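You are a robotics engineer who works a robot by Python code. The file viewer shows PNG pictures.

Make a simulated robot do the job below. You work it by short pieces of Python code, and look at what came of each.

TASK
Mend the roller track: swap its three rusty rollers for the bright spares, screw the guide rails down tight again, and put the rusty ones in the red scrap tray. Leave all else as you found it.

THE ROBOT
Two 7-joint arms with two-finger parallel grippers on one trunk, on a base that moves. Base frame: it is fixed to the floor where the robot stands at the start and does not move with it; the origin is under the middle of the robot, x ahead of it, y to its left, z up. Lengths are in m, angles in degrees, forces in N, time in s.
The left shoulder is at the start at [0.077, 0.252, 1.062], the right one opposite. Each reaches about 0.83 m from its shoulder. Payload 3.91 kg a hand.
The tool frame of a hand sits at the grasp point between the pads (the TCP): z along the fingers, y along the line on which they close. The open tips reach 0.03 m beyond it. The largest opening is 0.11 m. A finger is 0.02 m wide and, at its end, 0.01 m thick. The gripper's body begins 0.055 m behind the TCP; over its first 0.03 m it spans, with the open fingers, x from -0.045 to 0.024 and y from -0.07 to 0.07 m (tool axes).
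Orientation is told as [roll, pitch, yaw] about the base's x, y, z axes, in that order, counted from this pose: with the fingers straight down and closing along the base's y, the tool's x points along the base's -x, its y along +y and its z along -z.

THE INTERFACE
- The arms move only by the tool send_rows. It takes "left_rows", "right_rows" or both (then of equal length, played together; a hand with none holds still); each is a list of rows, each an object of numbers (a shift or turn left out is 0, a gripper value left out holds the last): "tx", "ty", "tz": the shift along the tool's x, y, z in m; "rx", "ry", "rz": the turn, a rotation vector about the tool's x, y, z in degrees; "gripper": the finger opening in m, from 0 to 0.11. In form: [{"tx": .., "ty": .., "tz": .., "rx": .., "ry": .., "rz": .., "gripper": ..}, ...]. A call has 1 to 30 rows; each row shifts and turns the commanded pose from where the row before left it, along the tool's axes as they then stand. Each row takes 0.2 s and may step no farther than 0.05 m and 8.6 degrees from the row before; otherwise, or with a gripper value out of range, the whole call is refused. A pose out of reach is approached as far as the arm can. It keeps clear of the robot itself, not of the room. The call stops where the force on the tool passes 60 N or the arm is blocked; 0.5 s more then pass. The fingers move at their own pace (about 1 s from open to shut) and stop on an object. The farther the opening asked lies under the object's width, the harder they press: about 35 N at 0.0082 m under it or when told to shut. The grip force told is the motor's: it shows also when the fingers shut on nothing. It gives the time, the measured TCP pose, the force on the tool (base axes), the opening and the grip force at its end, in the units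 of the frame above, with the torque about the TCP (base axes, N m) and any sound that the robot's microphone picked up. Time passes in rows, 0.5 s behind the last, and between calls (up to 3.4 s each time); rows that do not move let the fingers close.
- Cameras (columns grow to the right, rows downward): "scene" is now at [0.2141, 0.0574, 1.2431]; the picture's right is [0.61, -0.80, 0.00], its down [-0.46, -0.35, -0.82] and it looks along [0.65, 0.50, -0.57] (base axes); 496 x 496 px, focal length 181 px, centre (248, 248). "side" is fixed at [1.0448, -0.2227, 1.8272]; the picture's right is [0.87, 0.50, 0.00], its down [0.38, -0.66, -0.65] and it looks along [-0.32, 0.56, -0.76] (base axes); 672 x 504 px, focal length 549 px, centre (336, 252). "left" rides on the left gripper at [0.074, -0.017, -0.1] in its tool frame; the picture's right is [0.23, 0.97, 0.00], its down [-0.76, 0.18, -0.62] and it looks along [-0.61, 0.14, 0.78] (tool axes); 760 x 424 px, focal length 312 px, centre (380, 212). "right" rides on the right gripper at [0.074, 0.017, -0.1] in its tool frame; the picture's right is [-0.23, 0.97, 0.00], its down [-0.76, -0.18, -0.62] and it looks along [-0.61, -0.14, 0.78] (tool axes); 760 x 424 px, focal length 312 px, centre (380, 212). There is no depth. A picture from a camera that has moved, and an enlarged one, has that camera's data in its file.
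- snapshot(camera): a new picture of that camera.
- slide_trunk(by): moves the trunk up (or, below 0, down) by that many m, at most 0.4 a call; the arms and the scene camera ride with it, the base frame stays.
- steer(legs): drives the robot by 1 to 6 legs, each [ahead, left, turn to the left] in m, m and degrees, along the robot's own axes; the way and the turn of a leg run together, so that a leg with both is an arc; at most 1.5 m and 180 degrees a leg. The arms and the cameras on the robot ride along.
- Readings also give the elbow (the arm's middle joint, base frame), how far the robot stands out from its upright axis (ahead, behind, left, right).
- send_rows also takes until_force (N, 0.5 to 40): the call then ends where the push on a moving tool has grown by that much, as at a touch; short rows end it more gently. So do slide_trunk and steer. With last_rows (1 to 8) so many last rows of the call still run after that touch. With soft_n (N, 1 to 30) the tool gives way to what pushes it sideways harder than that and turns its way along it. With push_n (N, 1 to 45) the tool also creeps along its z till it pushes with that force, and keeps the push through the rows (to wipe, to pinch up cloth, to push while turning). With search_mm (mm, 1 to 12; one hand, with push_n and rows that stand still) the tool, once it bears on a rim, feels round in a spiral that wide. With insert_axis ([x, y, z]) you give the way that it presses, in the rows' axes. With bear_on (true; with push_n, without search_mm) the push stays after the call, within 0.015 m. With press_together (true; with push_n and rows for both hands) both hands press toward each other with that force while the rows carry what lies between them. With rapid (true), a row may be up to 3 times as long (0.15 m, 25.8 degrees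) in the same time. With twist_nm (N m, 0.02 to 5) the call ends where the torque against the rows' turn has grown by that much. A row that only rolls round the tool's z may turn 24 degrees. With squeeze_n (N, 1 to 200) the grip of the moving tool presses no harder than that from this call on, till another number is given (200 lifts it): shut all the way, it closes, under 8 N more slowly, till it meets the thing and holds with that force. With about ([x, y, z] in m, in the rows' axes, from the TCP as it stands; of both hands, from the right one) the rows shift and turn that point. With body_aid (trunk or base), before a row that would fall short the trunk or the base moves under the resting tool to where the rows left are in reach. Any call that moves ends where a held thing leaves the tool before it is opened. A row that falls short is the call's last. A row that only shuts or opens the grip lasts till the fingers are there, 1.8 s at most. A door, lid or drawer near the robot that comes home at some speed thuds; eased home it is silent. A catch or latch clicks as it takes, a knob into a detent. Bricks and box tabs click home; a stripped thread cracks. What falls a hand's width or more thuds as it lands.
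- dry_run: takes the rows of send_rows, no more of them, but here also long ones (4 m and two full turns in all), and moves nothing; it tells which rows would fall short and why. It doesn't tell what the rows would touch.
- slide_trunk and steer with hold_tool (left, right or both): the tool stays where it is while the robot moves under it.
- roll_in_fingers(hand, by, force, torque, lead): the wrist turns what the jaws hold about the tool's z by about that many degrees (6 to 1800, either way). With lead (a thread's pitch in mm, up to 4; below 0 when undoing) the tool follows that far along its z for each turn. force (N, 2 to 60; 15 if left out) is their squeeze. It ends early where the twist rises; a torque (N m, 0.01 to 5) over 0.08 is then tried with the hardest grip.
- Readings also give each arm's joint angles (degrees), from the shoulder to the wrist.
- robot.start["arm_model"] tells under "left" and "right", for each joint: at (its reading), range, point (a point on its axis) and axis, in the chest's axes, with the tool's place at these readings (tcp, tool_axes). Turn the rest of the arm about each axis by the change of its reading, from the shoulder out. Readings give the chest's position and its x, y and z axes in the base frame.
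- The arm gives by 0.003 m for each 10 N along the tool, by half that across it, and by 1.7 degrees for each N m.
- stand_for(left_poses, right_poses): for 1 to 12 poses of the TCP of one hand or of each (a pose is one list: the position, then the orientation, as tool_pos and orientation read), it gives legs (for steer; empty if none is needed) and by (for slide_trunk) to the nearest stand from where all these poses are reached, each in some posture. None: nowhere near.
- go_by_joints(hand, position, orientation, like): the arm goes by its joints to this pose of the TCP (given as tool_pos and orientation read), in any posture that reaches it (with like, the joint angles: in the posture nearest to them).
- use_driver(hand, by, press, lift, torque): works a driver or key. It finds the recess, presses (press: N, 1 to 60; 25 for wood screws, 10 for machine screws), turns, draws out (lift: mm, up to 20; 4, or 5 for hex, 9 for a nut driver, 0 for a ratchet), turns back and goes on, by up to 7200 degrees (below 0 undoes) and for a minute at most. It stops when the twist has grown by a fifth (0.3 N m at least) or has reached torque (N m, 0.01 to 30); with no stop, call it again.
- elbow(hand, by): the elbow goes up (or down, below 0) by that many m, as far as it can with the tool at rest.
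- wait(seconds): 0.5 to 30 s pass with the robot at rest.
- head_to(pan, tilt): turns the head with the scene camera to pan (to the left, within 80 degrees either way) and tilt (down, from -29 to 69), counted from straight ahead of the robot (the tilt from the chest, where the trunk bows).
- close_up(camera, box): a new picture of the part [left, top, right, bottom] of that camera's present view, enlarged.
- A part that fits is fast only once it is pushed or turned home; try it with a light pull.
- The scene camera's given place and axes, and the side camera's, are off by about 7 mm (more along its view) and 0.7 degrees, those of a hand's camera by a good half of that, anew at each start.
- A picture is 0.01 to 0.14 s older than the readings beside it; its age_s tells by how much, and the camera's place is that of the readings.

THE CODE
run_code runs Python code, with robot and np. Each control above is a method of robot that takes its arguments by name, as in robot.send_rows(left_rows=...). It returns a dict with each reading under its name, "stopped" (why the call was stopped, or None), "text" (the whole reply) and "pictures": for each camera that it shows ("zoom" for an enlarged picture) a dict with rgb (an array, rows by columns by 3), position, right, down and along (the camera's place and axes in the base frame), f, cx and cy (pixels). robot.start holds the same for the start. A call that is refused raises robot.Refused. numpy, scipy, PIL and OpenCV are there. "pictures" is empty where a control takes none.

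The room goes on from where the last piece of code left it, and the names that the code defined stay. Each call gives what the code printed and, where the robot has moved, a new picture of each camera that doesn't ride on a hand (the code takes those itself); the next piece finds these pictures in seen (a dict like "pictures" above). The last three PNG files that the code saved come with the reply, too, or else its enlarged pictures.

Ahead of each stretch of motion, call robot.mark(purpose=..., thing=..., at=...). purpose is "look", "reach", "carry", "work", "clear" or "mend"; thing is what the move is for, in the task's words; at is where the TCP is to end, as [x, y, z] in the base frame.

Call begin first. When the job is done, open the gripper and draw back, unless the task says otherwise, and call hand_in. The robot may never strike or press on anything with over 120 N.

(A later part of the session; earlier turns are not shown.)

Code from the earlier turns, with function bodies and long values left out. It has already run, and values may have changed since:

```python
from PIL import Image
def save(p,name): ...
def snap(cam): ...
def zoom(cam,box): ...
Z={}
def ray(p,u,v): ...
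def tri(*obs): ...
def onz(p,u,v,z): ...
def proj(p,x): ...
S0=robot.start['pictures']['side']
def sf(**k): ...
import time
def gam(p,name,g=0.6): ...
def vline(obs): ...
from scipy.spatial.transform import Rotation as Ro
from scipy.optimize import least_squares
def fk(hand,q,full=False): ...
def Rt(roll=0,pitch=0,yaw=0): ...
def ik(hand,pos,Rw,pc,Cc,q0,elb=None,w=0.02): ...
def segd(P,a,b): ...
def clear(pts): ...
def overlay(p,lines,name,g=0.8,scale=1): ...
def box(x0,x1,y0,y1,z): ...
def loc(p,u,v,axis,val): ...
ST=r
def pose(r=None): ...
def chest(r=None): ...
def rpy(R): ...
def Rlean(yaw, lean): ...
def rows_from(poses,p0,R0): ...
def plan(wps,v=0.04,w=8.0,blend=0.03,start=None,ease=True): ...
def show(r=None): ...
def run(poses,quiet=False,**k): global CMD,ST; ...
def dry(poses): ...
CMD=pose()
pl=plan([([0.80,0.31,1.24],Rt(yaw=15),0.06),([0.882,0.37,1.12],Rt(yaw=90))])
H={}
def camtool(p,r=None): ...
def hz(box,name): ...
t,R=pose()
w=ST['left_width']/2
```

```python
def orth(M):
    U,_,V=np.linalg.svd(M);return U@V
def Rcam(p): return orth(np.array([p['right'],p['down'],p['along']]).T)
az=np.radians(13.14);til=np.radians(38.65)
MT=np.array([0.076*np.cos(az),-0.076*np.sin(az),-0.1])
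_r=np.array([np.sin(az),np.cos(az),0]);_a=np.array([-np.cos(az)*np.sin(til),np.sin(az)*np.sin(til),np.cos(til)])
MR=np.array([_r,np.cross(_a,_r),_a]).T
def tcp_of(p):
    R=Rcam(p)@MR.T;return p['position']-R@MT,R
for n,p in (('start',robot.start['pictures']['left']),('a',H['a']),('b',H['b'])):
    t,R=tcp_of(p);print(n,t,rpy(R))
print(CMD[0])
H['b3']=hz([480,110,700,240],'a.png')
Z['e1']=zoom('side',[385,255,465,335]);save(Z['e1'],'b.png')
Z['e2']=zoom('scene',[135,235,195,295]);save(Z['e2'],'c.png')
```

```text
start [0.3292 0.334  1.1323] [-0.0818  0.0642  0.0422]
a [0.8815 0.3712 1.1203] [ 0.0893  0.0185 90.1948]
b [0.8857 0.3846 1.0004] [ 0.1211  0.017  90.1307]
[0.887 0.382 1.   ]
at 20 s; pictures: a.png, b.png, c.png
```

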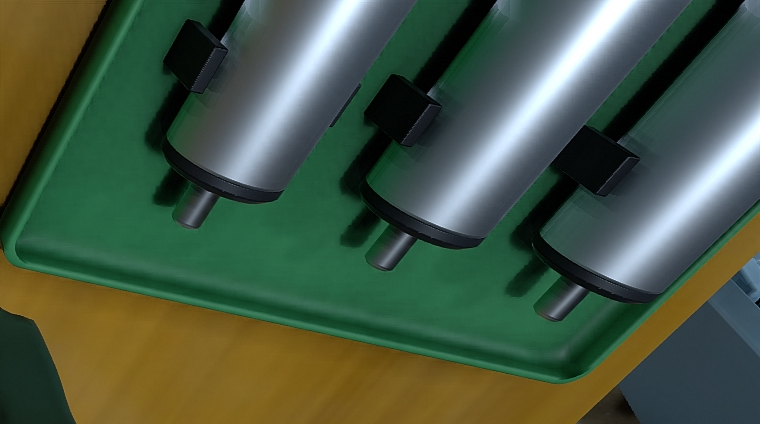

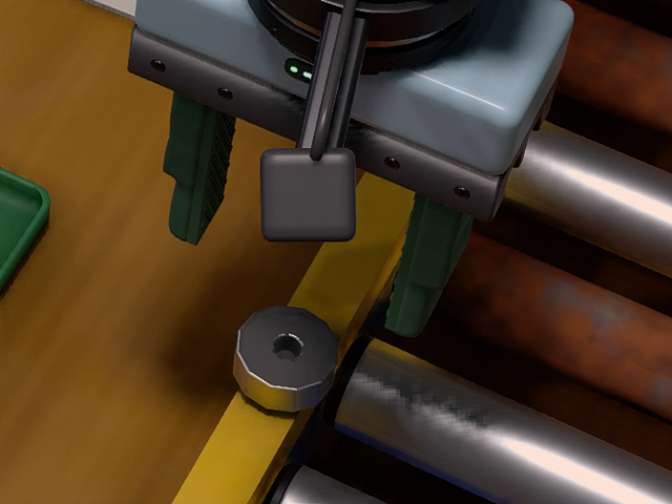

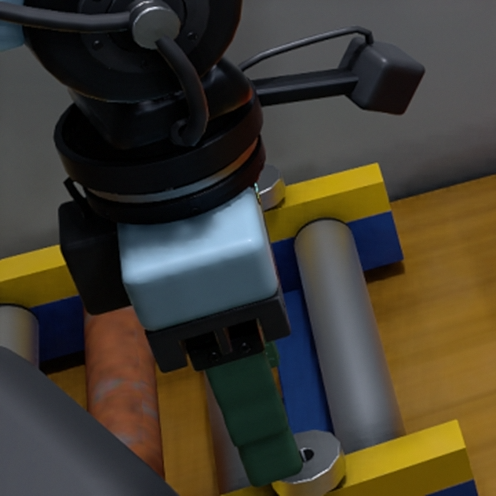

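```python
CMD=(CMD[0]+np.array([0,0.0018,0.0003]),Rt(0.1,0,90.15))
for k in H:
    H[k]['cam']='left';H[k]['key']=k[0]
    H[k]['cmd']=(np.array([0.882,0.3718,1.1203]),Rt(0.1,0,90.15)) if k[0]=='a' else (CMD[0].copy(),CMD[1].copy())
def camtype(p):
    if 'cam' in p: return p['cam']
    return 'side' if abs(p['position'][2]-1.8272)<1e-3 else 'scene'
zf=504/165
Z['sp']=dict(S0,f=549.2*zf,cx=336+31*zf,cy=252-65.5*zf)
OBS={
'NR':[(Z['s1'],287,126),(Z['c1'],169,70),(Z['d1'],259,342),(H['a1'],368,85),(H['b1'],395,191)],
'FR':[(Z['s2'],351,172),(Z['c3'],261,101.5),(Z['d1'],219,133),(H['a2'],222,46)],
'FL':[(Z['s3'],577,331),(Z['c2'],198,59),(Z['card2'],442,138)],
'sp3y':[(H['a3'],228,224),(H['b3'],186,222),(Z['sp'],358+140,155)],
'sp2y':[(H['a3'],386,261),(H['b3'],380,264),(Z['sp'],425,121)],
'sp1y':[(H['a3'],529,306),(H['b3'],548,315),(Z['sp'],358,86)],
'sp3n':[(Z['sp'],321,412),(Z['d2'],329,106),(Z['c1'],381,451)],
'sp2n':[(Z['sp'],243,371),(Z['d2'],369,184)],
'sp1n':[(Z['sp'],171,326),(Z['d2'],409,277)],
'cardc':[(H['a1'],431,390),(H['b2'],407,152),(Z['w3'],331,474),(Z['c2'],178,384),(Z['card2'],446,370)],
'rN_to':[(Z['s1'],160,305),(Z['c1'],273,139),(Z['d1'],382,335)],
'rN_ti':[(Z['s1'],217,334),(Z['c1'],291,127),(Z['d1'],375,315)],
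'rN_bo':[(Z['s1'],154,343),(Z['c1'],268,181),(Z['d1'],387,360)],
'bN_bo':[(Z['s1'],144,405),(Z['c1'],257,247),(Z['d1'],397,400)],
'rF_ti':[(Z['s2'],229,373),(Z['c1'],445,10),(Z['d1'],320,137)],
'rF_to':[(Z['s2'],298,404),(Z['c1'],459,3),(Z['d1'],315,122)],
'rF_bi':[(Z['s2'],211,405),(Z['c1'],438,47),(Z['d1'],325,159)],
'rFL_ti':[(Z['s3'],579,260),(Z['c2'],124,70)],
}
# tool-fixed symmetric features: name,(sign),picture,u,v,pose
TOBS=[('so',-1,H['b2'],60,199),('si',-1,H['b2'],226,220),('si',1,H['b2'],570,267),('so',1,H['b2'],692,283),
('so',1,Z['e1'],158,65),('si',1,Z['e1'],225,93),('si',-1,Z['e1'],392,162),('so',-1,Z['e1'],461,192),
('tip',-1,H['b1'],215,233),('tip',1,H['b1'],597,312),('tip',1,Z['e1'],196,243),('tip',-1,Z['e1'],388,328)]
TPOSE=(CMD[0].copy(),CMD[1].copy())
CAL={c:np.zeros(6) for c in ('left','scene','side')}
def fix(p,cal=None,nu=None):
    cal=cal or CAL;c=camtype(p);d=cal[c]
    if c=='left':
        t,R=p['cmd']
        if nu is not None: t=t+nu[:3];R=Ro.from_rotvec(nu[3:]).as_matrix()@R
        o=t+R@MT;M=R@MR
    else: o=np.array(p['position']);M=Rcam(p)
    o=o+M@d[:3];M=M@Ro.from_rotvec(d[3:]).as_matrix()
    return dict(p,position=o,right=M[:,0],down=M[:,1],along=M[:,2])
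PTS={}
def BA(verbose=True):
    global CAL,PTS,NU
    names=list(OBS);keys=sorted({p['key'] for n in names for p,_,_ in OBS[n] if 'key' in p})
    x0=np.concatenate([CAL[c] for c in CAL]+[np.zeros(6*len(keys))]+[[0.024,-0.063,0.044,0.022,0.0,0.0,0.0]]+[tri(*[(fix(p),u,v) for p,u,v in OBS[n]])[0] for n in names])
    def unpack(x):
        cal={c:x[6*i:6*i+6] for i,c in enumerate(CAL)};o=18
        nu={k:x[o+6*i:o+6*i+6] for i,k in enumerate(keys)};o+=6*len(keys)
        g=x[o:o+7];o+=7
        return cal,nu,g,{n:x[o+3*i:o+3*i+3] for i,n in enumerate(names)}
    def f(x,rep=False):
        cal,nu,g,P=unpack(x);res=[];cache={}
        def fx(p):
            if id(p) not in cache: cache[id(p)]=fix(p,cal,nu.get(p.get('key')))
            return cache[id(p)]
        def err(p,X,u,v,s=1):
            q=fx(p);dist=np.linalg.norm(X-q['position']);e=(proj(q,X)-[u,v])
            sg=np.hypot(1.5,(0.0002 if camtype(p)=='left' else 0.0007)*p['f']/dist)*s
            return e/sg,e*dist/p['f']*1000
        for n in names:
            for p,u,v in OBS[n]:
                e,mm=err(p,P[n],u,v);res+=list(e)
                if rep and np.abs(e).max()>2: print('  big',n,camtype(p),p.get('key'),mm.round(1))
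        for n,s,p,u,v in TOBS:
            l={'so':[g[0],s*g[2],g[1]],'si':[g[0],s*g[3],g[1]],'tip':[0.01+g[4],s*(0.03035+g[5]),0.03+g[6]]}[n]
            t,R=TPOSE;t=t+nu['b'][:3];R=Ro.from_rotvec(nu['b'][3:]).as_matrix()@R
            e,mm=err(p,t+R@np.array(l),u,v,1.5 if n=='tip' else 1);res+=list(e)
            if rep and np.abs(e).max()>2: print('  big',n,s,camtype(p),mm.round(1))
        res+=list(cal['left']/np.array([.003,.003,.004,.006,.006,.006]))
        for c in ('scene','side'): res+=list(cal[c]/np.array([.005,.005,.008,.01,.01,.01]))
        for k in keys: res+=list(nu[k]/np.array([.0006,.0006,.0006,.0015,.0015,.0015]))
        res+=[(g[0]-0.024)/0.001,g[4]/0.0008,g[5]/0.001,g[6]/0.0008]
        return np.array(res)
    s=least_squares(f,x0,x_scale=0.01,loss='soft_l1',f_scale=2,max_nfev=25)
    CAL,NU,g,PTS=unpack(s.x)
    if verbose:
        f(s.x,True);print('cost',s.cost,len(s.fun))
        for c in CAL: print(c,CAL[c][:3]*1000,np.degrees(CAL[c][3:]))
        print('g',g)
        for k in NU: print('nu',k,NU[k][:3]*1000,np.degrees(NU[k][3:]))
        for n in PTS: print(n,PTS[n])
BA()
```

```text
cost 14.408625470811193 170
left [ 1.4982 -1.3886 -5.4753] [0.4224 0.1632 0.3695]
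scene [ 7.7852  5.4096 -9.0218] [ 0.1846 -0.0544  0.0681]
side [ 1.7423  2.3592 -2.508 ] [-0.2399  0.1783  0.5241]
g [ 0.0237 -0.0633  0.0458  0.0251 -0.      0.0005  0.    ]
nu a [-0.4156 -0.5629  0.0056] [-0.0364  0.0455 -0.0161]
nu b [0.2127 0.569  0.0361] [ 0.0099 -0.0288 -0.0034]
NR [0.8898 0.3754 0.9377]
FR [1.1177 0.3725 0.9389]
FL [1.1228 0.7569 0.9384]
sp3y [0.7391 0.4192 0.8682]
sp2y [0.6797 0.419  0.8695]
sp1y [0.6204 0.4238 0.8696]
sp3n [0.7357 0.1844 0.868 ]
sp2n [0.6762 0.185  0.8681]
sp1n [0.6163 0.1897 0.8681]
cardc [0.8262 0.5417 0.8506]
rN_to [0.8791 0.3087 0.9209]
rN_ti [0.8984 0.3082 0.9206]
rN_bo [0.8792 0.3088 0.898 ]
bN_bo [0.8791 0.309  0.8596]
rF_ti [1.1069 0.305  0.9209]
rF_to [1.1267 0.3046 0.921 ]
rF_bi [1.107  0.3054 0.8986]
rFL_ti [1.1143 0.8227 0.9218]
at 20 s; pictures: none, as the robot has not moved
```

```python
NK=[0]
def hsnap(name=None):
    p=snap('left');NK[0]+=1;p.update(cam='left',key='k%d'%NK[0],cmd=(CMD[0].copy(),CMD[1].copy()));H[p['key']]=p
    if name: save(p,name)
    return p
def hz(box,name=None,g=None):
    p=zoom('left',box);p.update(cam='left',key='k%d'%NK[0],cmd=(CMD[0].copy(),CMD[1].copy()))
    if name: gam(p,name,g or 1)
    return p
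OFF=[]
def off():
    p=H['k%d'%NK[0]];a=pose()[0]-CMD[0];b=tcp_of(p)[0]-CMD[0];OFF.append((a+b)/2);print('off mm',(a*1000).round(1),(b*1000).round(1),'rot',Ro.from_matrix(tcp_of(p)[1]@CMD[1].T).as_rotvec(degrees=True).round(2))
run(plan([([0.8898,0.3754,0.98],Rt(yaw=90),0.044),([0.8898,0.3754,0.955],None)],v=0.02))
hsnap('a.png');off()
H['c1']=hz([290,110,470,250],'b.png')
print(proj(fix(H['c1']),PTS['NR']))
Z['f1']=zoom('scene',[150,260,200,310]);save(Z['f1'],'c.png')
```

```text
t 21.7 tcp [0.8912, 0.374, 0.9562] [-0.4, 0.1, 90.1] F [0.3, 0.0, 0.2] M [0.01, -0.03, 0.02] w 0.0446 gf 0.1
  q [9.1, 102.6, -32.2, 107.5, -86.5, 56.5, -12.8] elb [0.8042, 0.6193, 1.3105] chest [0.2615, 0.4073, 1.2582] stopped: None
   ["left joints allow a turn about the tool's z of: [160.0, -250.0]"]
off mm [ 1.4 -1.4  1.2] [ 1.  -0.4  0.5] rot [-0.12 -0.31  0.09]
[366.8323 234.133 ]
at 22 s; pictures: scene, side, a.png, b.png, c.png
```

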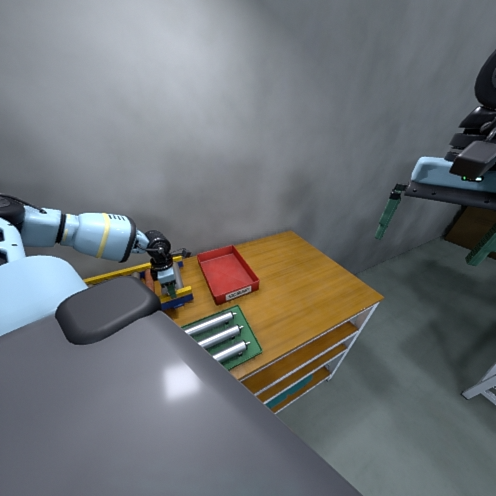

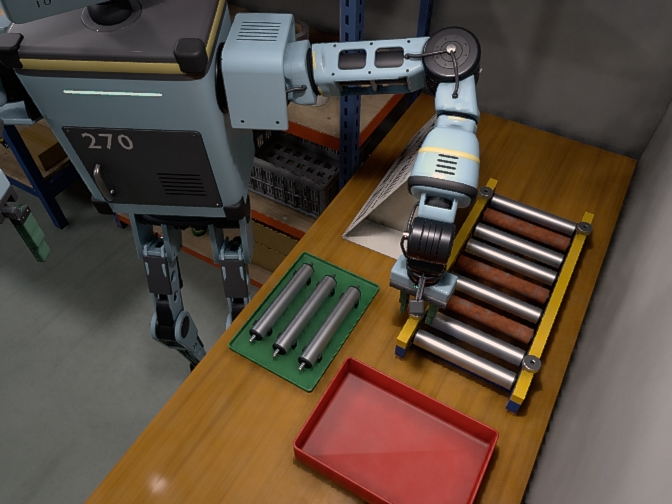

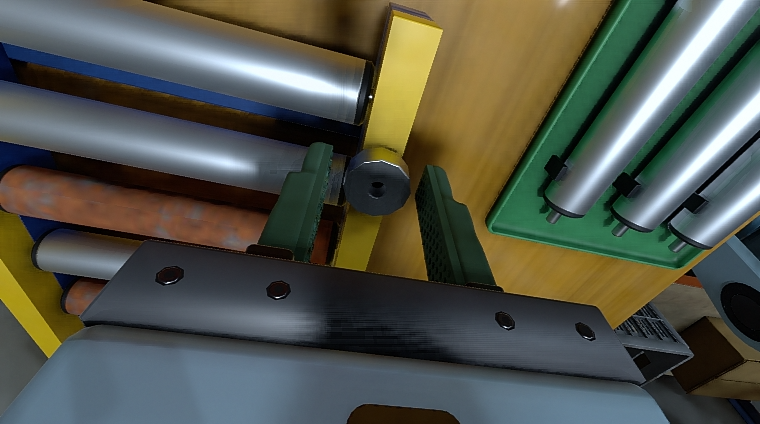

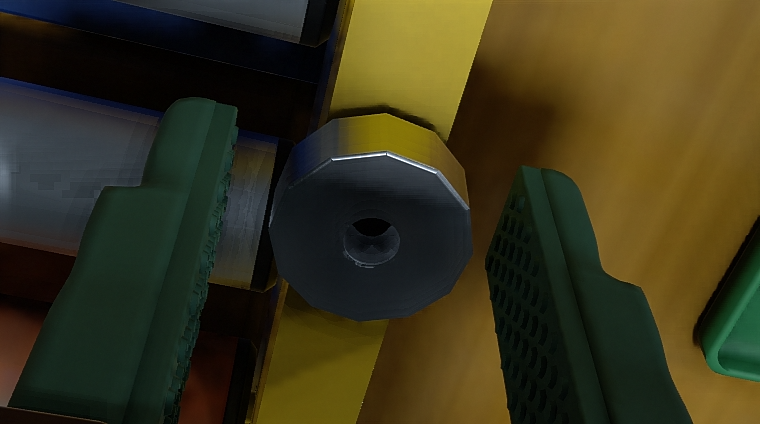

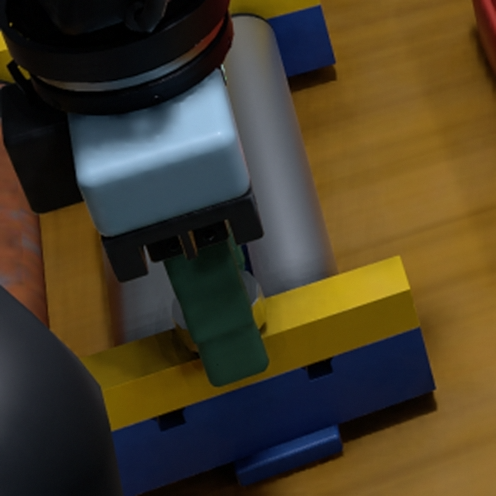

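```python
robot.mark(purpose='work',thing='near right thumb nut: unscrew',at=[0.8898,0.3754,0.96])
CMD=(CMD[0]+np.array([0.0008,-0.0008,0]),CMD[1])
run([(np.array([0.8898,0.3754,0.955]),Rt(yaw=90),0.04)],quiet=True)
def roll(by,lead,force=15,torque=1.5):
    global ST,CMD
    r=robot.roll_in_fingers(hand='left',by=by,force=force,torque=torque,lead=lead);ST=r;show(r)
    return r
r=roll(-360,-1.0)
CMD=pose()
hsnap('a.png');off()
H['c2']=hz([290,110,470,250],'b.png')
Z['f2']=zoom('side',[385,275,455,335]);save(Z['f2'],'c.png')
```

```text
t 57.4 tcp [0.891, 0.3757, 0.955] [-0.1, 0.1, 88.5] F [0.3, 0.5, -0.2] M [-0.03, -0.01, -0.01] w 0.0483 gf 0.1
  q [10.2, 102.6, -33.3, 107.6, -86.3, 56.5, -14.6] elb [0.8018, 0.6194, 1.3113] chest [0.2614, 0.4073, 1.2582] stopped: None
   ['fingers rolled: -360.0', 'strokes: 4']
off mm [0. 0. 0.] [-1.2 -0.3  1.3] rot [-0.08 -0.01 -0.08]
at 57 s; pictures: scene, side, a.png, b.png, c.png
```

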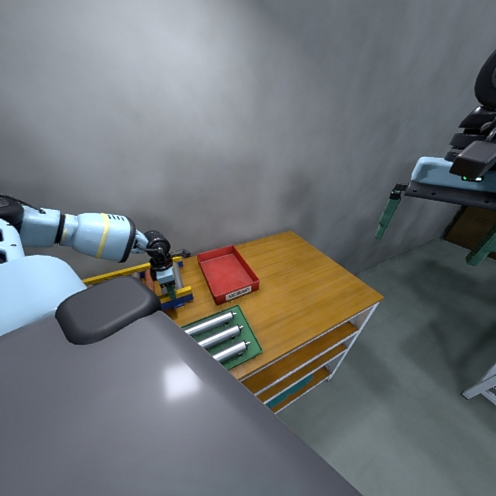

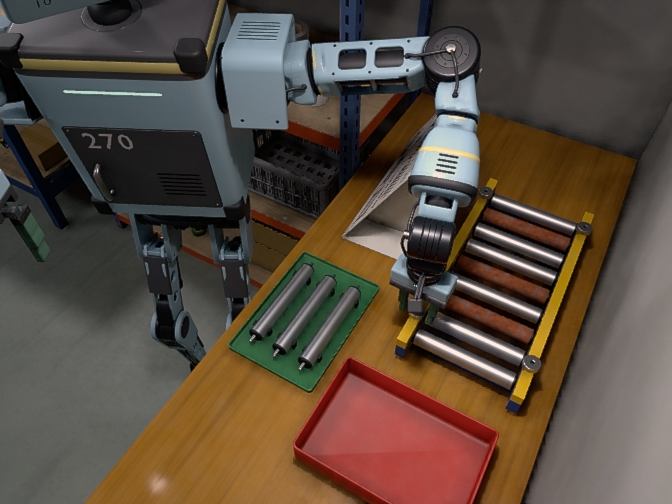

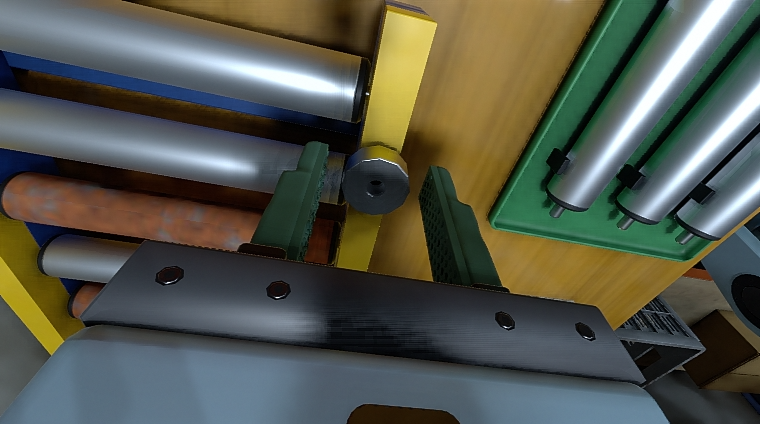

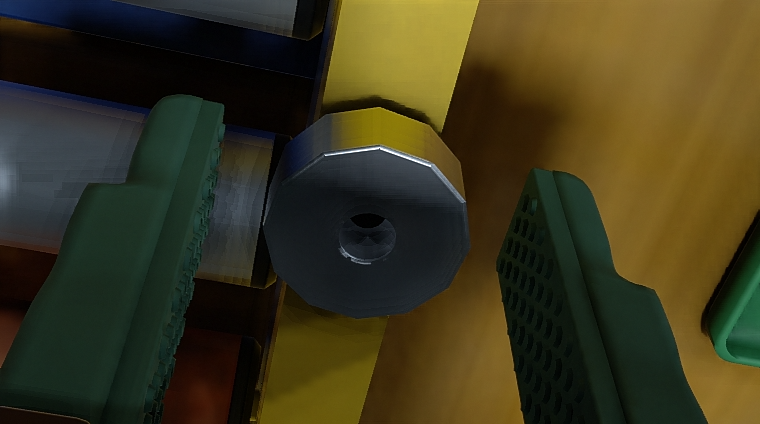

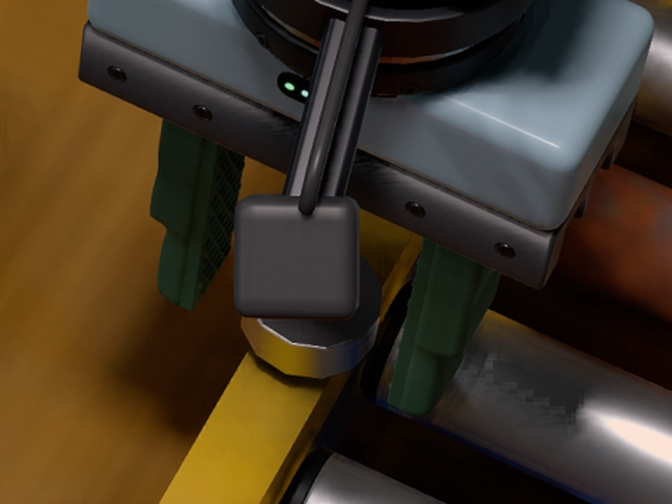

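```python
Z['f3']=zoom('side',[385,290,465,370])
def side_by(ps,boxes,name,s=3,g=0.7):
    ims=[Image.fromarray((255*(p['rgb']/255.)**g).astype(np.uint8)).crop(b).resize(((b[2]-b[0])*s,(b[3]-b[1])*s),Image.BICUBIC) for p,b in zip(ps,boxes)]
    W=sum(i.width for i in ims);Hh=max(i.height for i in ims);o=Image.new('RGB',(W,Hh));x=0
    for i in ims:o.paste(i,(x,0));x+=i.width
    o.save(name)
side_by([Z['s1'],Z['f3']],[(215,70,365,220)]*2,'a.png',4)
side_by([H['c1'],H['c2']],[(310,190,430,290),(306,186,426,286)],'b.png',5,0.5)
```

```text
at 57 s; pictures: a.png, b.png
```

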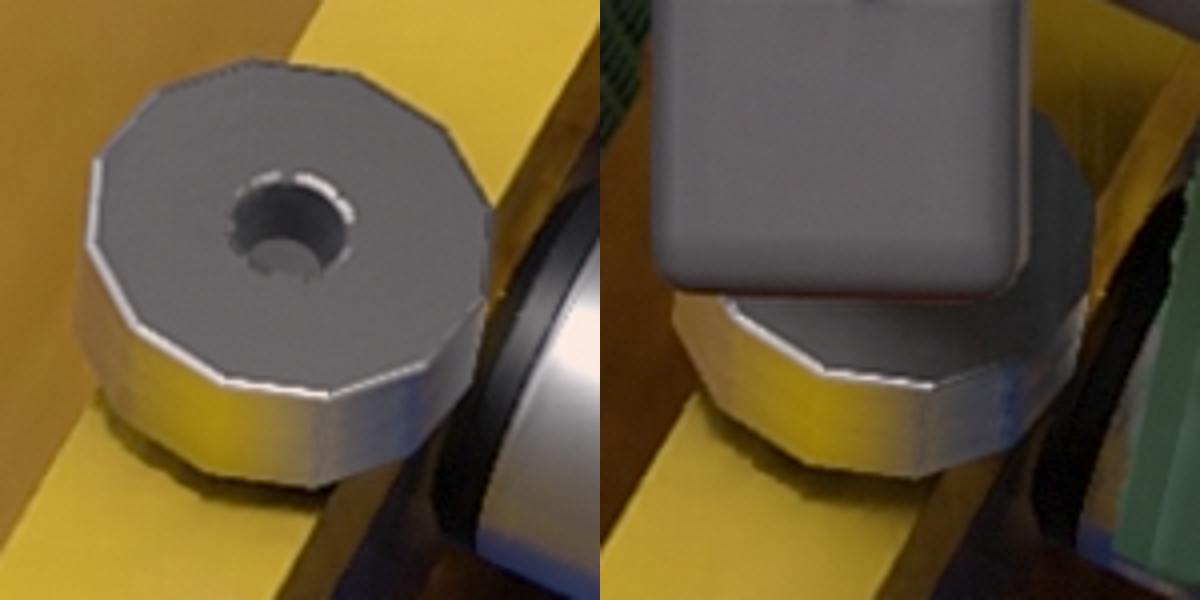

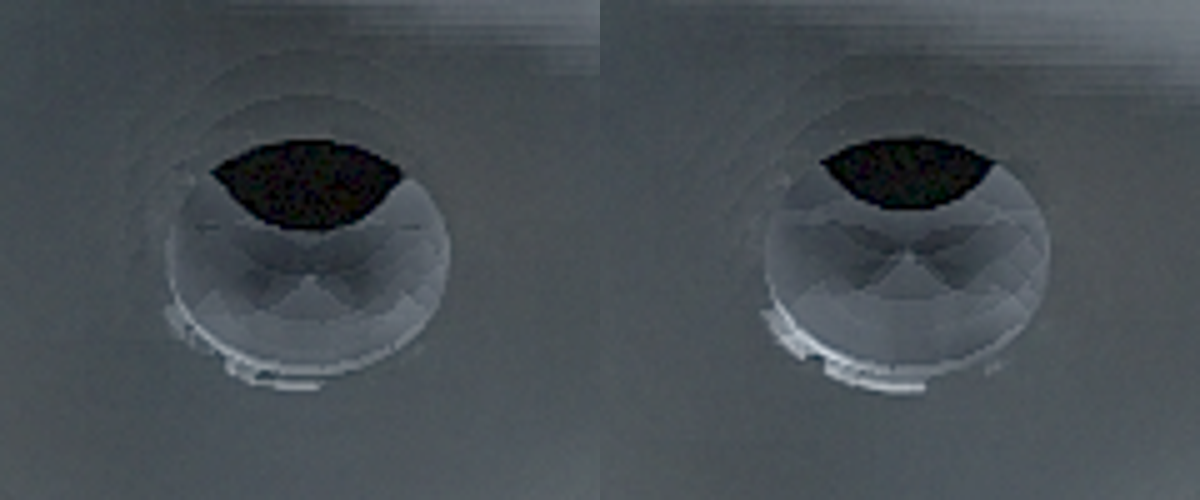

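```python
t=time.time()
r=roll(-1800,-1.25,torque=1.5)
print(time.time()-t)
CMD=pose()
hsnap('a.png');off()
H['c3']=hz([290,110,470,250],'b.png')
```

```text
t 131.1 tcp [0.8905, 0.3742, 0.9602] [-0.6, 0.6, -101.8] F [-1.0, -0.2, 0.2] M [0.01, -0.04, 0.01] w 0.0483 gf 0.1
  q [7.4, 103.4, -30.5, 107.3, -84.8, 57.1, 154.9] elb [0.8036, 0.617, 1.3168] chest [0.2614, 0.4073, 1.2582] stopped: None
   ['fingers rolled: -1070.0', 'strokes: 7']
65.23077321052551
off mm [0. 0. 0.] [-0.6  0.4  0.2] rot [0.01 0.04 0.15]
at 131 s; pictures: scene, side, a.png, b.png
```

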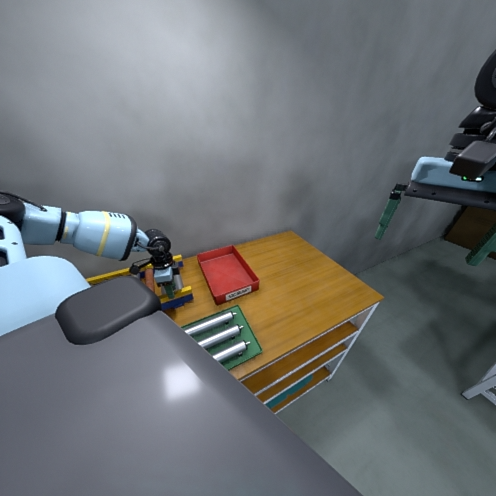

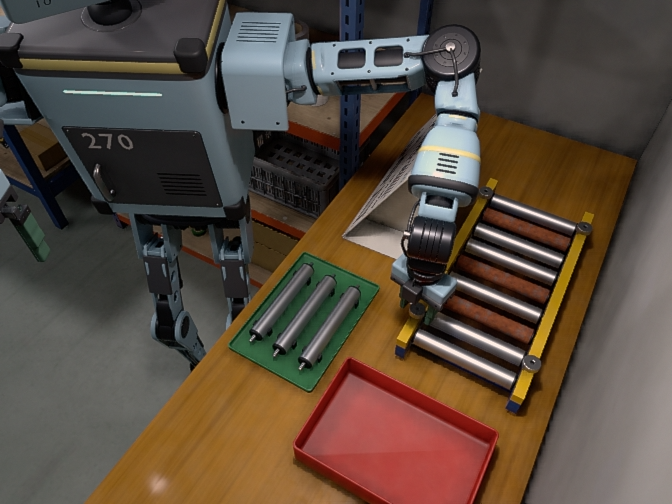

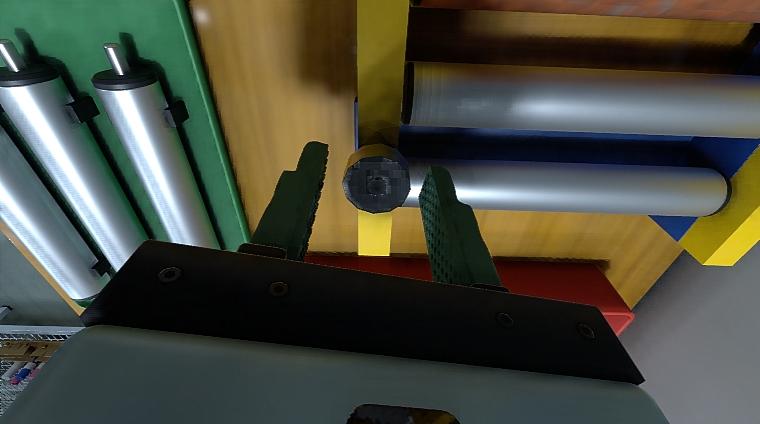

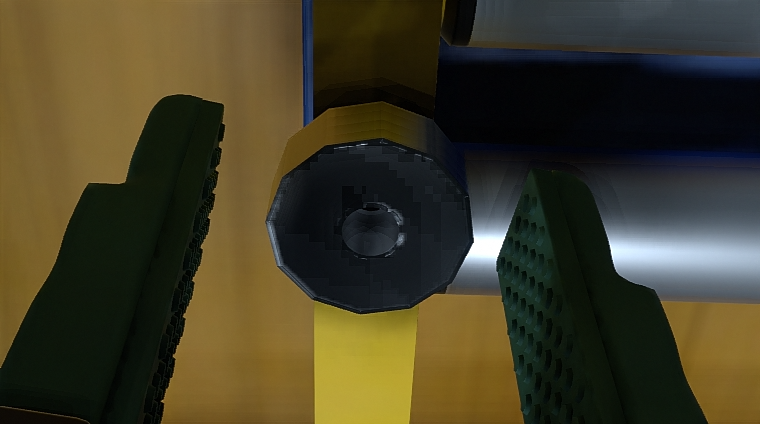

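```python
H['c4']=hz([0,20,220,140],'c.png')
r=roll(-1800,-1.25,torque=1.5)
CMD=pose()
hsnap('a.png');off()
H['c5']=hz([290,110,470,250],'b.png')
```

```text
t 201.7 tcp [0.891, 0.375, 0.9636] [-0.1, -0.3, -130.1] F [-0.6, 1.3, 1.3] M [0.0, 0.0, 0.01] w 0.0483 gf 0.0
  q [7.4, 105.0, -31.5, 108.1, -83.9, 54.9, 126.2] elb [0.8038, 0.6118, 1.3264] chest [0.2614, 0.4073, 1.2582] stopped: it turns too hard, or the strokes slip, at about 0.41 N m
   ['fingers rolled: -680.0', 'strokes: 7', 'stopped: it turns too hard, or the strokes slip, at about 0.41 N m']
off mm [0. 0. 0.] [-1.6 -0.8  0. ] rot [ 0.03 -0.2  -0.02]
at 202 s; pictures: scene, side, c.png, a.png, b.png
```

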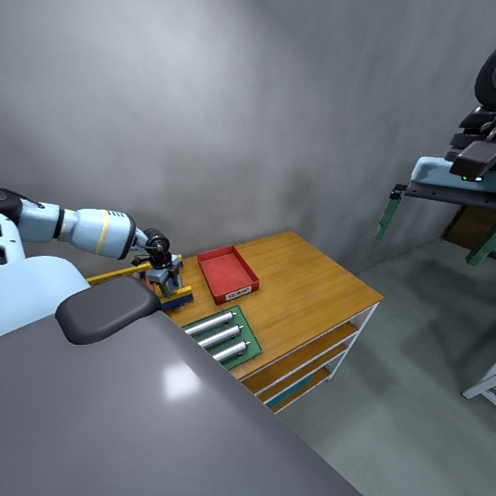

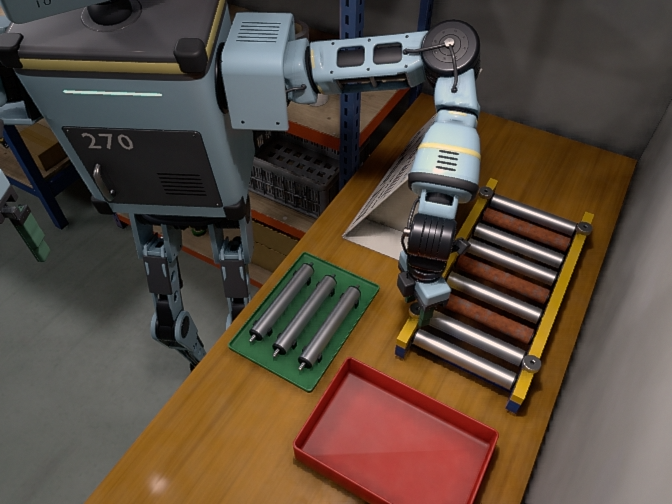

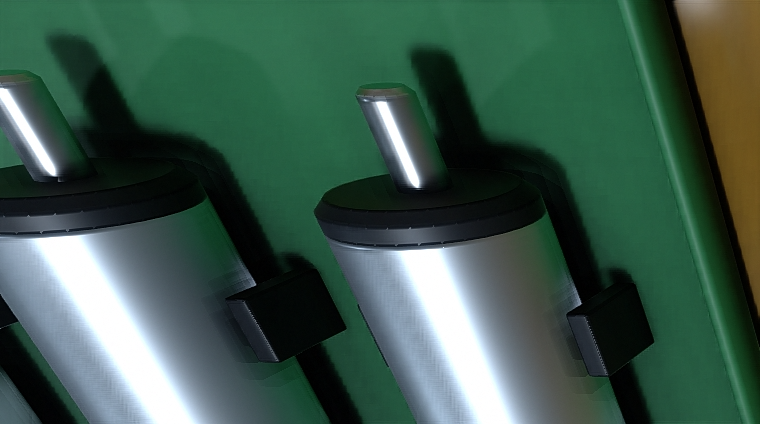

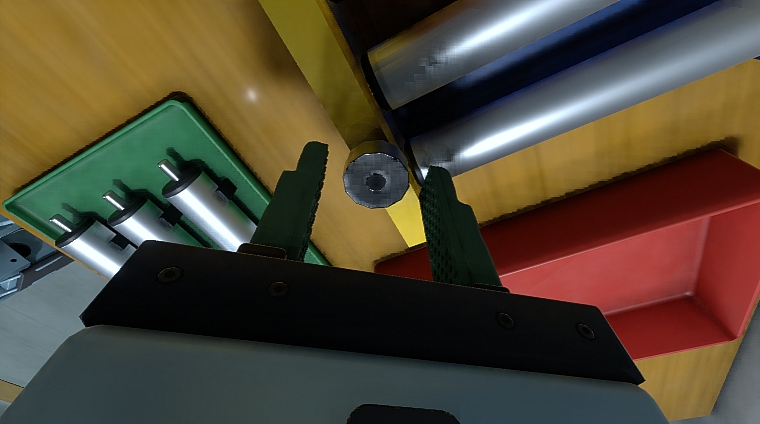

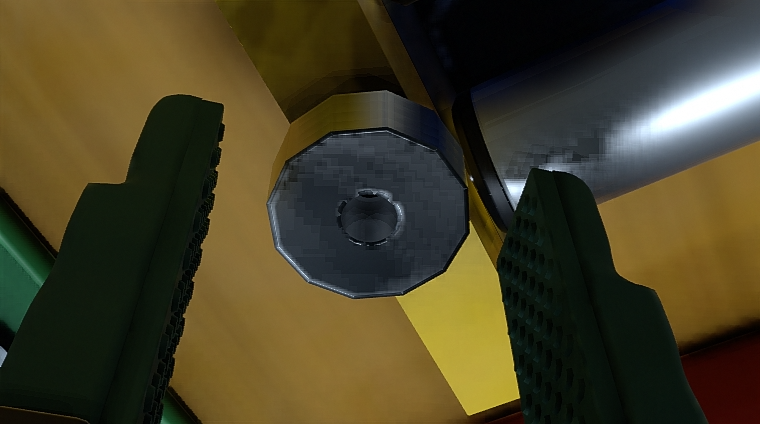

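```python
Z['f4']=zoom('side',[385,290,465,370])
side_by([Z['s1'],Z['f4']],[(200,50,380,230)]*2,'a.png',3)
Z['f5']=zoom('scene',[150,260,200,310]);gam(Z['f5'],'b.png',0.7)
print(r['text'])
for z in (0.9377,0.941,0.944,0.947):
    print(z,proj(fix(H['c5']),[0.8898,0.3754,z]),proj(fix(H['c3']),[0.8898,0.3754,z]),proj(fix(Z['f4']),[0.8898,0.3754,z]))
```

```text
clock: 201.7
left_tool_pos: [0.891, 0.375, 0.9636]
left_orientation: [-0.1, -0.3, -130.1]
left_ft_force: [-0.6, 1.3, 1.3]
left_mean force: [-0.08, 0.07, 0.06]
left_moment: [0.0, 0.0, 0.01]
left_width: 0.0483
left_finger_force: 0.0
left_joint angles: [7.4, 105.0, -31.5, 108.1, -83.9, 54.9, 126.2]
left_elbow: [0.8038, 0.6118, 1.3264]
right_tool_pos: [0.4386, -0.0391, 1.3089]
right_orientation: [0.1, 0.0, -64.4]
right_ft_force: [0.1, -0.5, -0.3]
right_mean force: [0.06, -0.17, -0.01]
right_moment: [-0.01, 0.03, 0.03]
right_width: 0.1101
right_finger_force: 0.2
right_joint angles: [116.6, 8.6, -73.3, 68.4, -79.1, 114.1, -115.0]
right_elbow: [0.1582, -0.0123, 1.3681]
trunk travel left (down, up): [-0.509, 0.005]
robot x, y, heading: [0.2652, 0.4001, -64.3]
stands out: [0.515, 0.28, 0.642, 0.349]
chest position: [0.2614, 0.4073, 1.2582]
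chest axes: [[0.4277, -0.8923, -0.1447], [0.9018, 0.4322, 0.0], [0.0625, -0.1305, 0.9895]]
head pan, tilt: [37.3, 34.9]
stops so far: 1
fingers rolled: -680.0
strokes: 7
stopped: it turns too hard, or the strokes slip, at about 0.41 N m
0.9377 [359.9045 204.5369] [363.9182 210.5702] [287.5958 126.717 ]
0.941 [359.6264 215.7812] [363.5943 221.8619] [288.7726 120.68  ]
0.944 [359.3651 226.3474] [363.2895 232.4855] [289.8471 115.167 ]
0.947 [359.0952 237.2577] [362.9744 243.4683] [290.9264 109.63  ]
at 202 s; pictures: a.png, b.png
```

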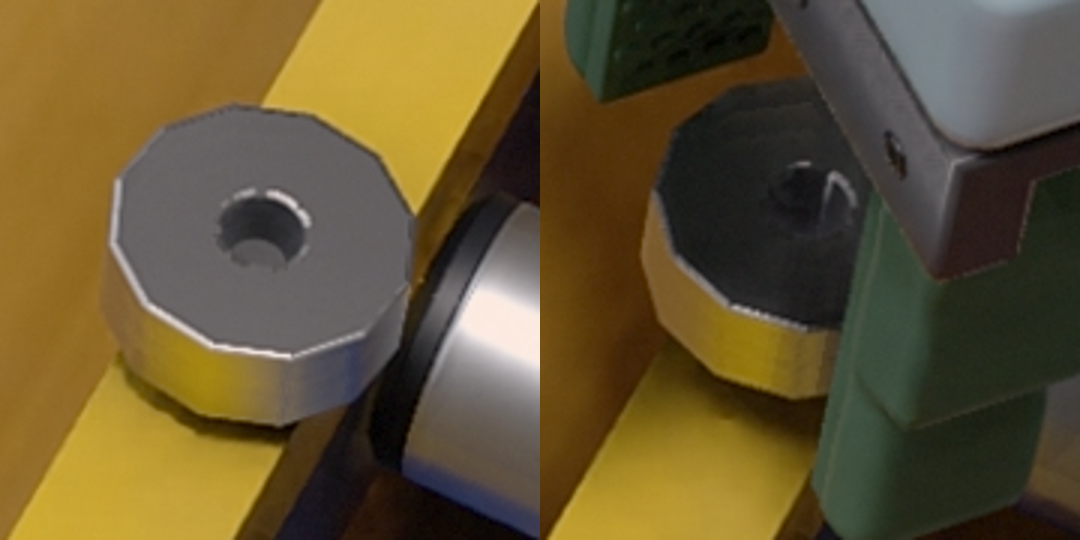

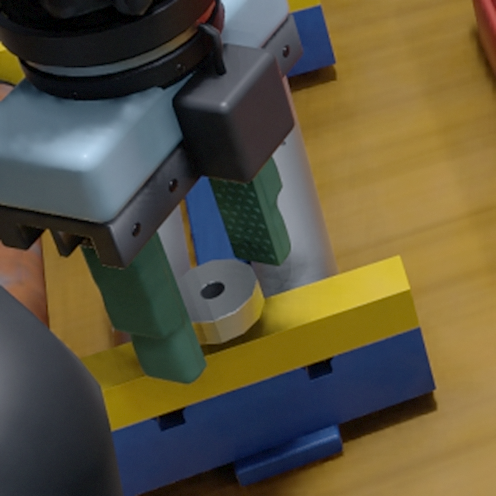

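```python
robot.mark(purpose='work',thing='near right thumb nut: lift off the stud',at=[0.8898,0.3754,0.975])
p,R=CMD;R=Rt(yaw=rpy(R)[2])
p1=np.array([p[0]-0.0003,p[1]+0.0003,0.960])
run([(p1,R,0.04),(p1,R,0.0),(p1,R,None),(p1,R,None)],squeeze_n=20)
print(ST.get('left_mean force'))
run([(p1+[0,0,0.003*k],R,None) for k in range(1,6)],until_force=10)
hsnap('a.png');off()
H['c6']=hz([290,110,470,250],'b.png',0.7)
Z['f6']=zoom('scene',[150,260,200,310]);gam(Z['f6'],'c.png',0.7)
```

```text
t 203.3 tcp [0.8912, 0.3758, 0.9591] [0.0, -0.3, -130.1] F [0.6, -0.4, 0.2] M [-0.04, 0.01, 0.01] w 0.0306 gf 20.7
  q [7.1, 104.5, -31.5, 107.8, -84.4, 54.7, 126.2] elb [0.8039, 0.615, 1.3221] chest [0.2614, 0.4073, 1.2582] stopped: None
   ["left joints allow a turn about the tool's z of: [300.0, -110.0]"]
[0.28, -0.22, 0.06]
t 204.4 tcp [0.891, 0.3757, 0.9595] [0.2, -0.2, -130.2] F [0.5, -1.6, -0.1] M [-0.03, -0.03, 0.0] w 0.0305 gf 20.1
  q [7.2, 104.7, -31.7, 108.0, -84.4, 54.5, 126.3] elb [0.8014, 0.6146, 1.3257] chest [0.2616, 0.4071, 1.2583] stopped: stopped in row 3 (left hand): the force on the tool changed by as much as was asked; the commanded pose now lies on the row's line, as far along as the tool got
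   ["left joints allow a turn about the tool's z of: [300.0, -110.0]", "stopped in row 3 (left hand): the force on the tool changed by as much as was asked; the commanded pose now lies on the row's line, as far along as the tool got"]
off mm [0. 0. 0.] [-1.7 -0.9  0.6] rot [ 0.13 -0.09  0.09]
at 204 s; pictures: scene, side, a.png, b.png, c.png
```

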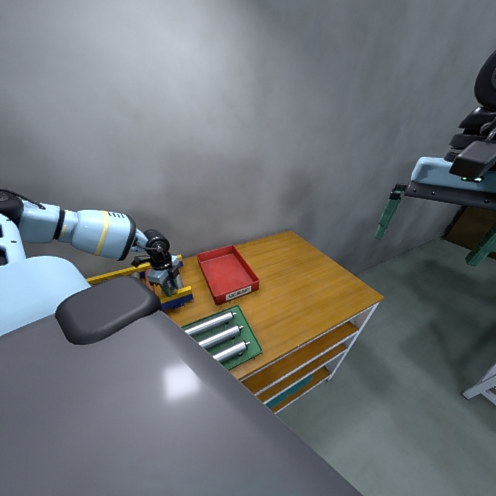

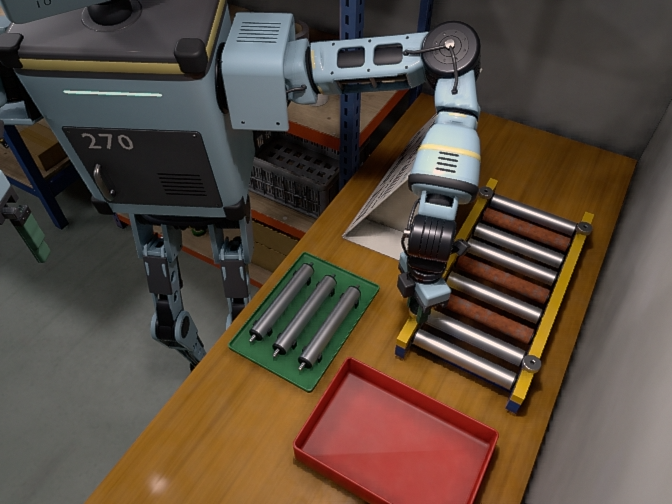

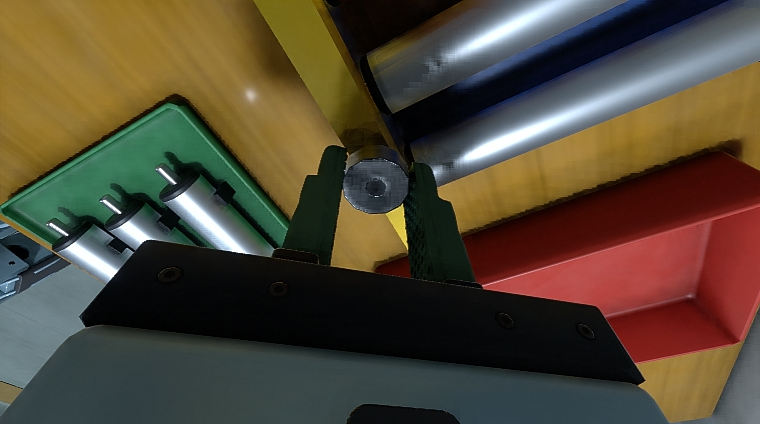

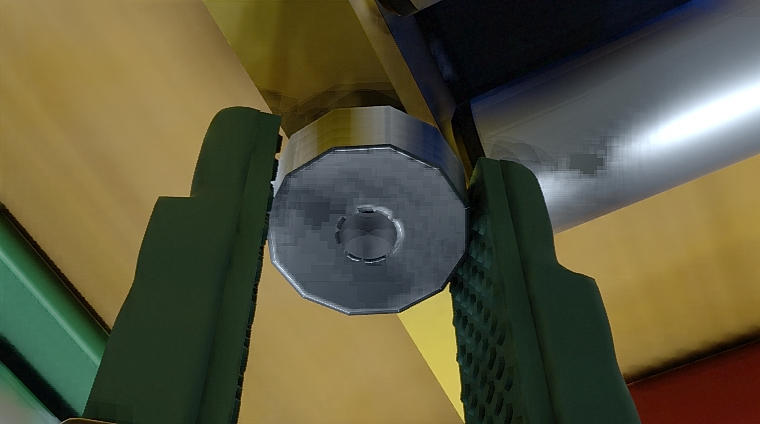

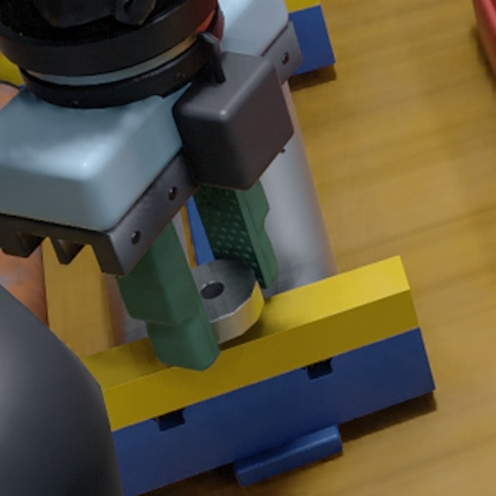

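```python
robot.mark(purpose='work',thing='near right thumb nut: unscrew',at=[0.8898,0.3754,0.962])
p,R=CMD
def rz(R,a): return Ro.from_euler('z',a,degrees=True).as_matrix()@R
run([(p,rz(R,a),None) for a in (10,20,30,38)],twist_nm=1.0,squeeze_n=40)
hsnap();H['c7']=hz([290,110,470,250],'b.png',0.7)
```

```text
t 205.8 tcp [0.891, 0.3762, 0.9595] [0.2, 0.3, -92.5] F [-0.1, 0.0, 0.1] M [0.0, -0.01, -0.25] w 0.0311 gf 34.8
  q [5.6, 105.0, -30.4, 108.0, -84.5, 54.5, 164.4] elb [0.8025, 0.6142, 1.3244] chest [0.2614, 0.4073, 1.2582] stopped: None
   ["left joints allow a turn about the tool's z of: [330.0, -10.0]"]
at 206 s; pictures: scene, side, b.png
```

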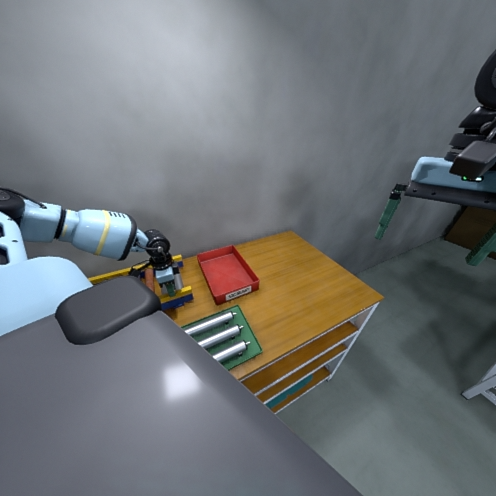

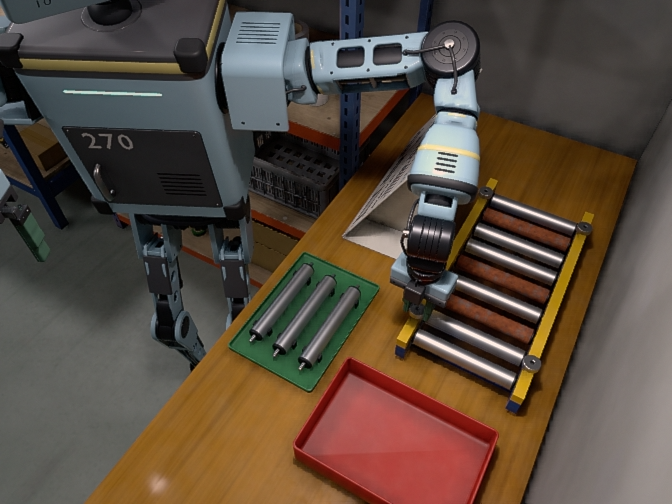

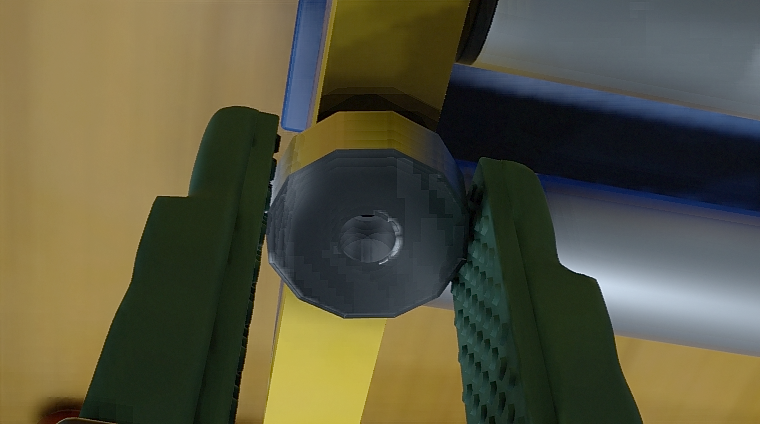

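```python
Z['f7']=zoom('side',[385,290,465,370])
p,R=CMD
run([(p,rz(R,a),None) for a in (-6,-12)])
hsnap();H['c8']=hz([290,110,470,250])
Z['f8']=zoom('side',[385,290,465,370])
side_by([H['c6'],H['c7'],H['c8']],[(250,90,490,330)]*3,'a.png',2,0.5)
side_by([Z['f4'],Z['f7'],Z['f8']],[(200,50,380,230)]*3,'b.png',3)
```

```text
t 206.6 tcp [0.8911, 0.3762, 0.9595] [0.2, 0.3, -104.0] F [1.2, 1.9, -0.4] M [0.03, -0.03, 0.04] w 0.0311 gf 34.9
  q [6.0, 104.8, -30.5, 108.0, -84.8, 54.8, 153.0] elb [0.8055, 0.6127, 1.3247] chest [0.2615, 0.4077, 1.2582] stopped: None
   ["left joints allow a turn about the tool's z of: [320.0, -20.0]"]
at 207 s; pictures: scene, side, a.png, b.png
```

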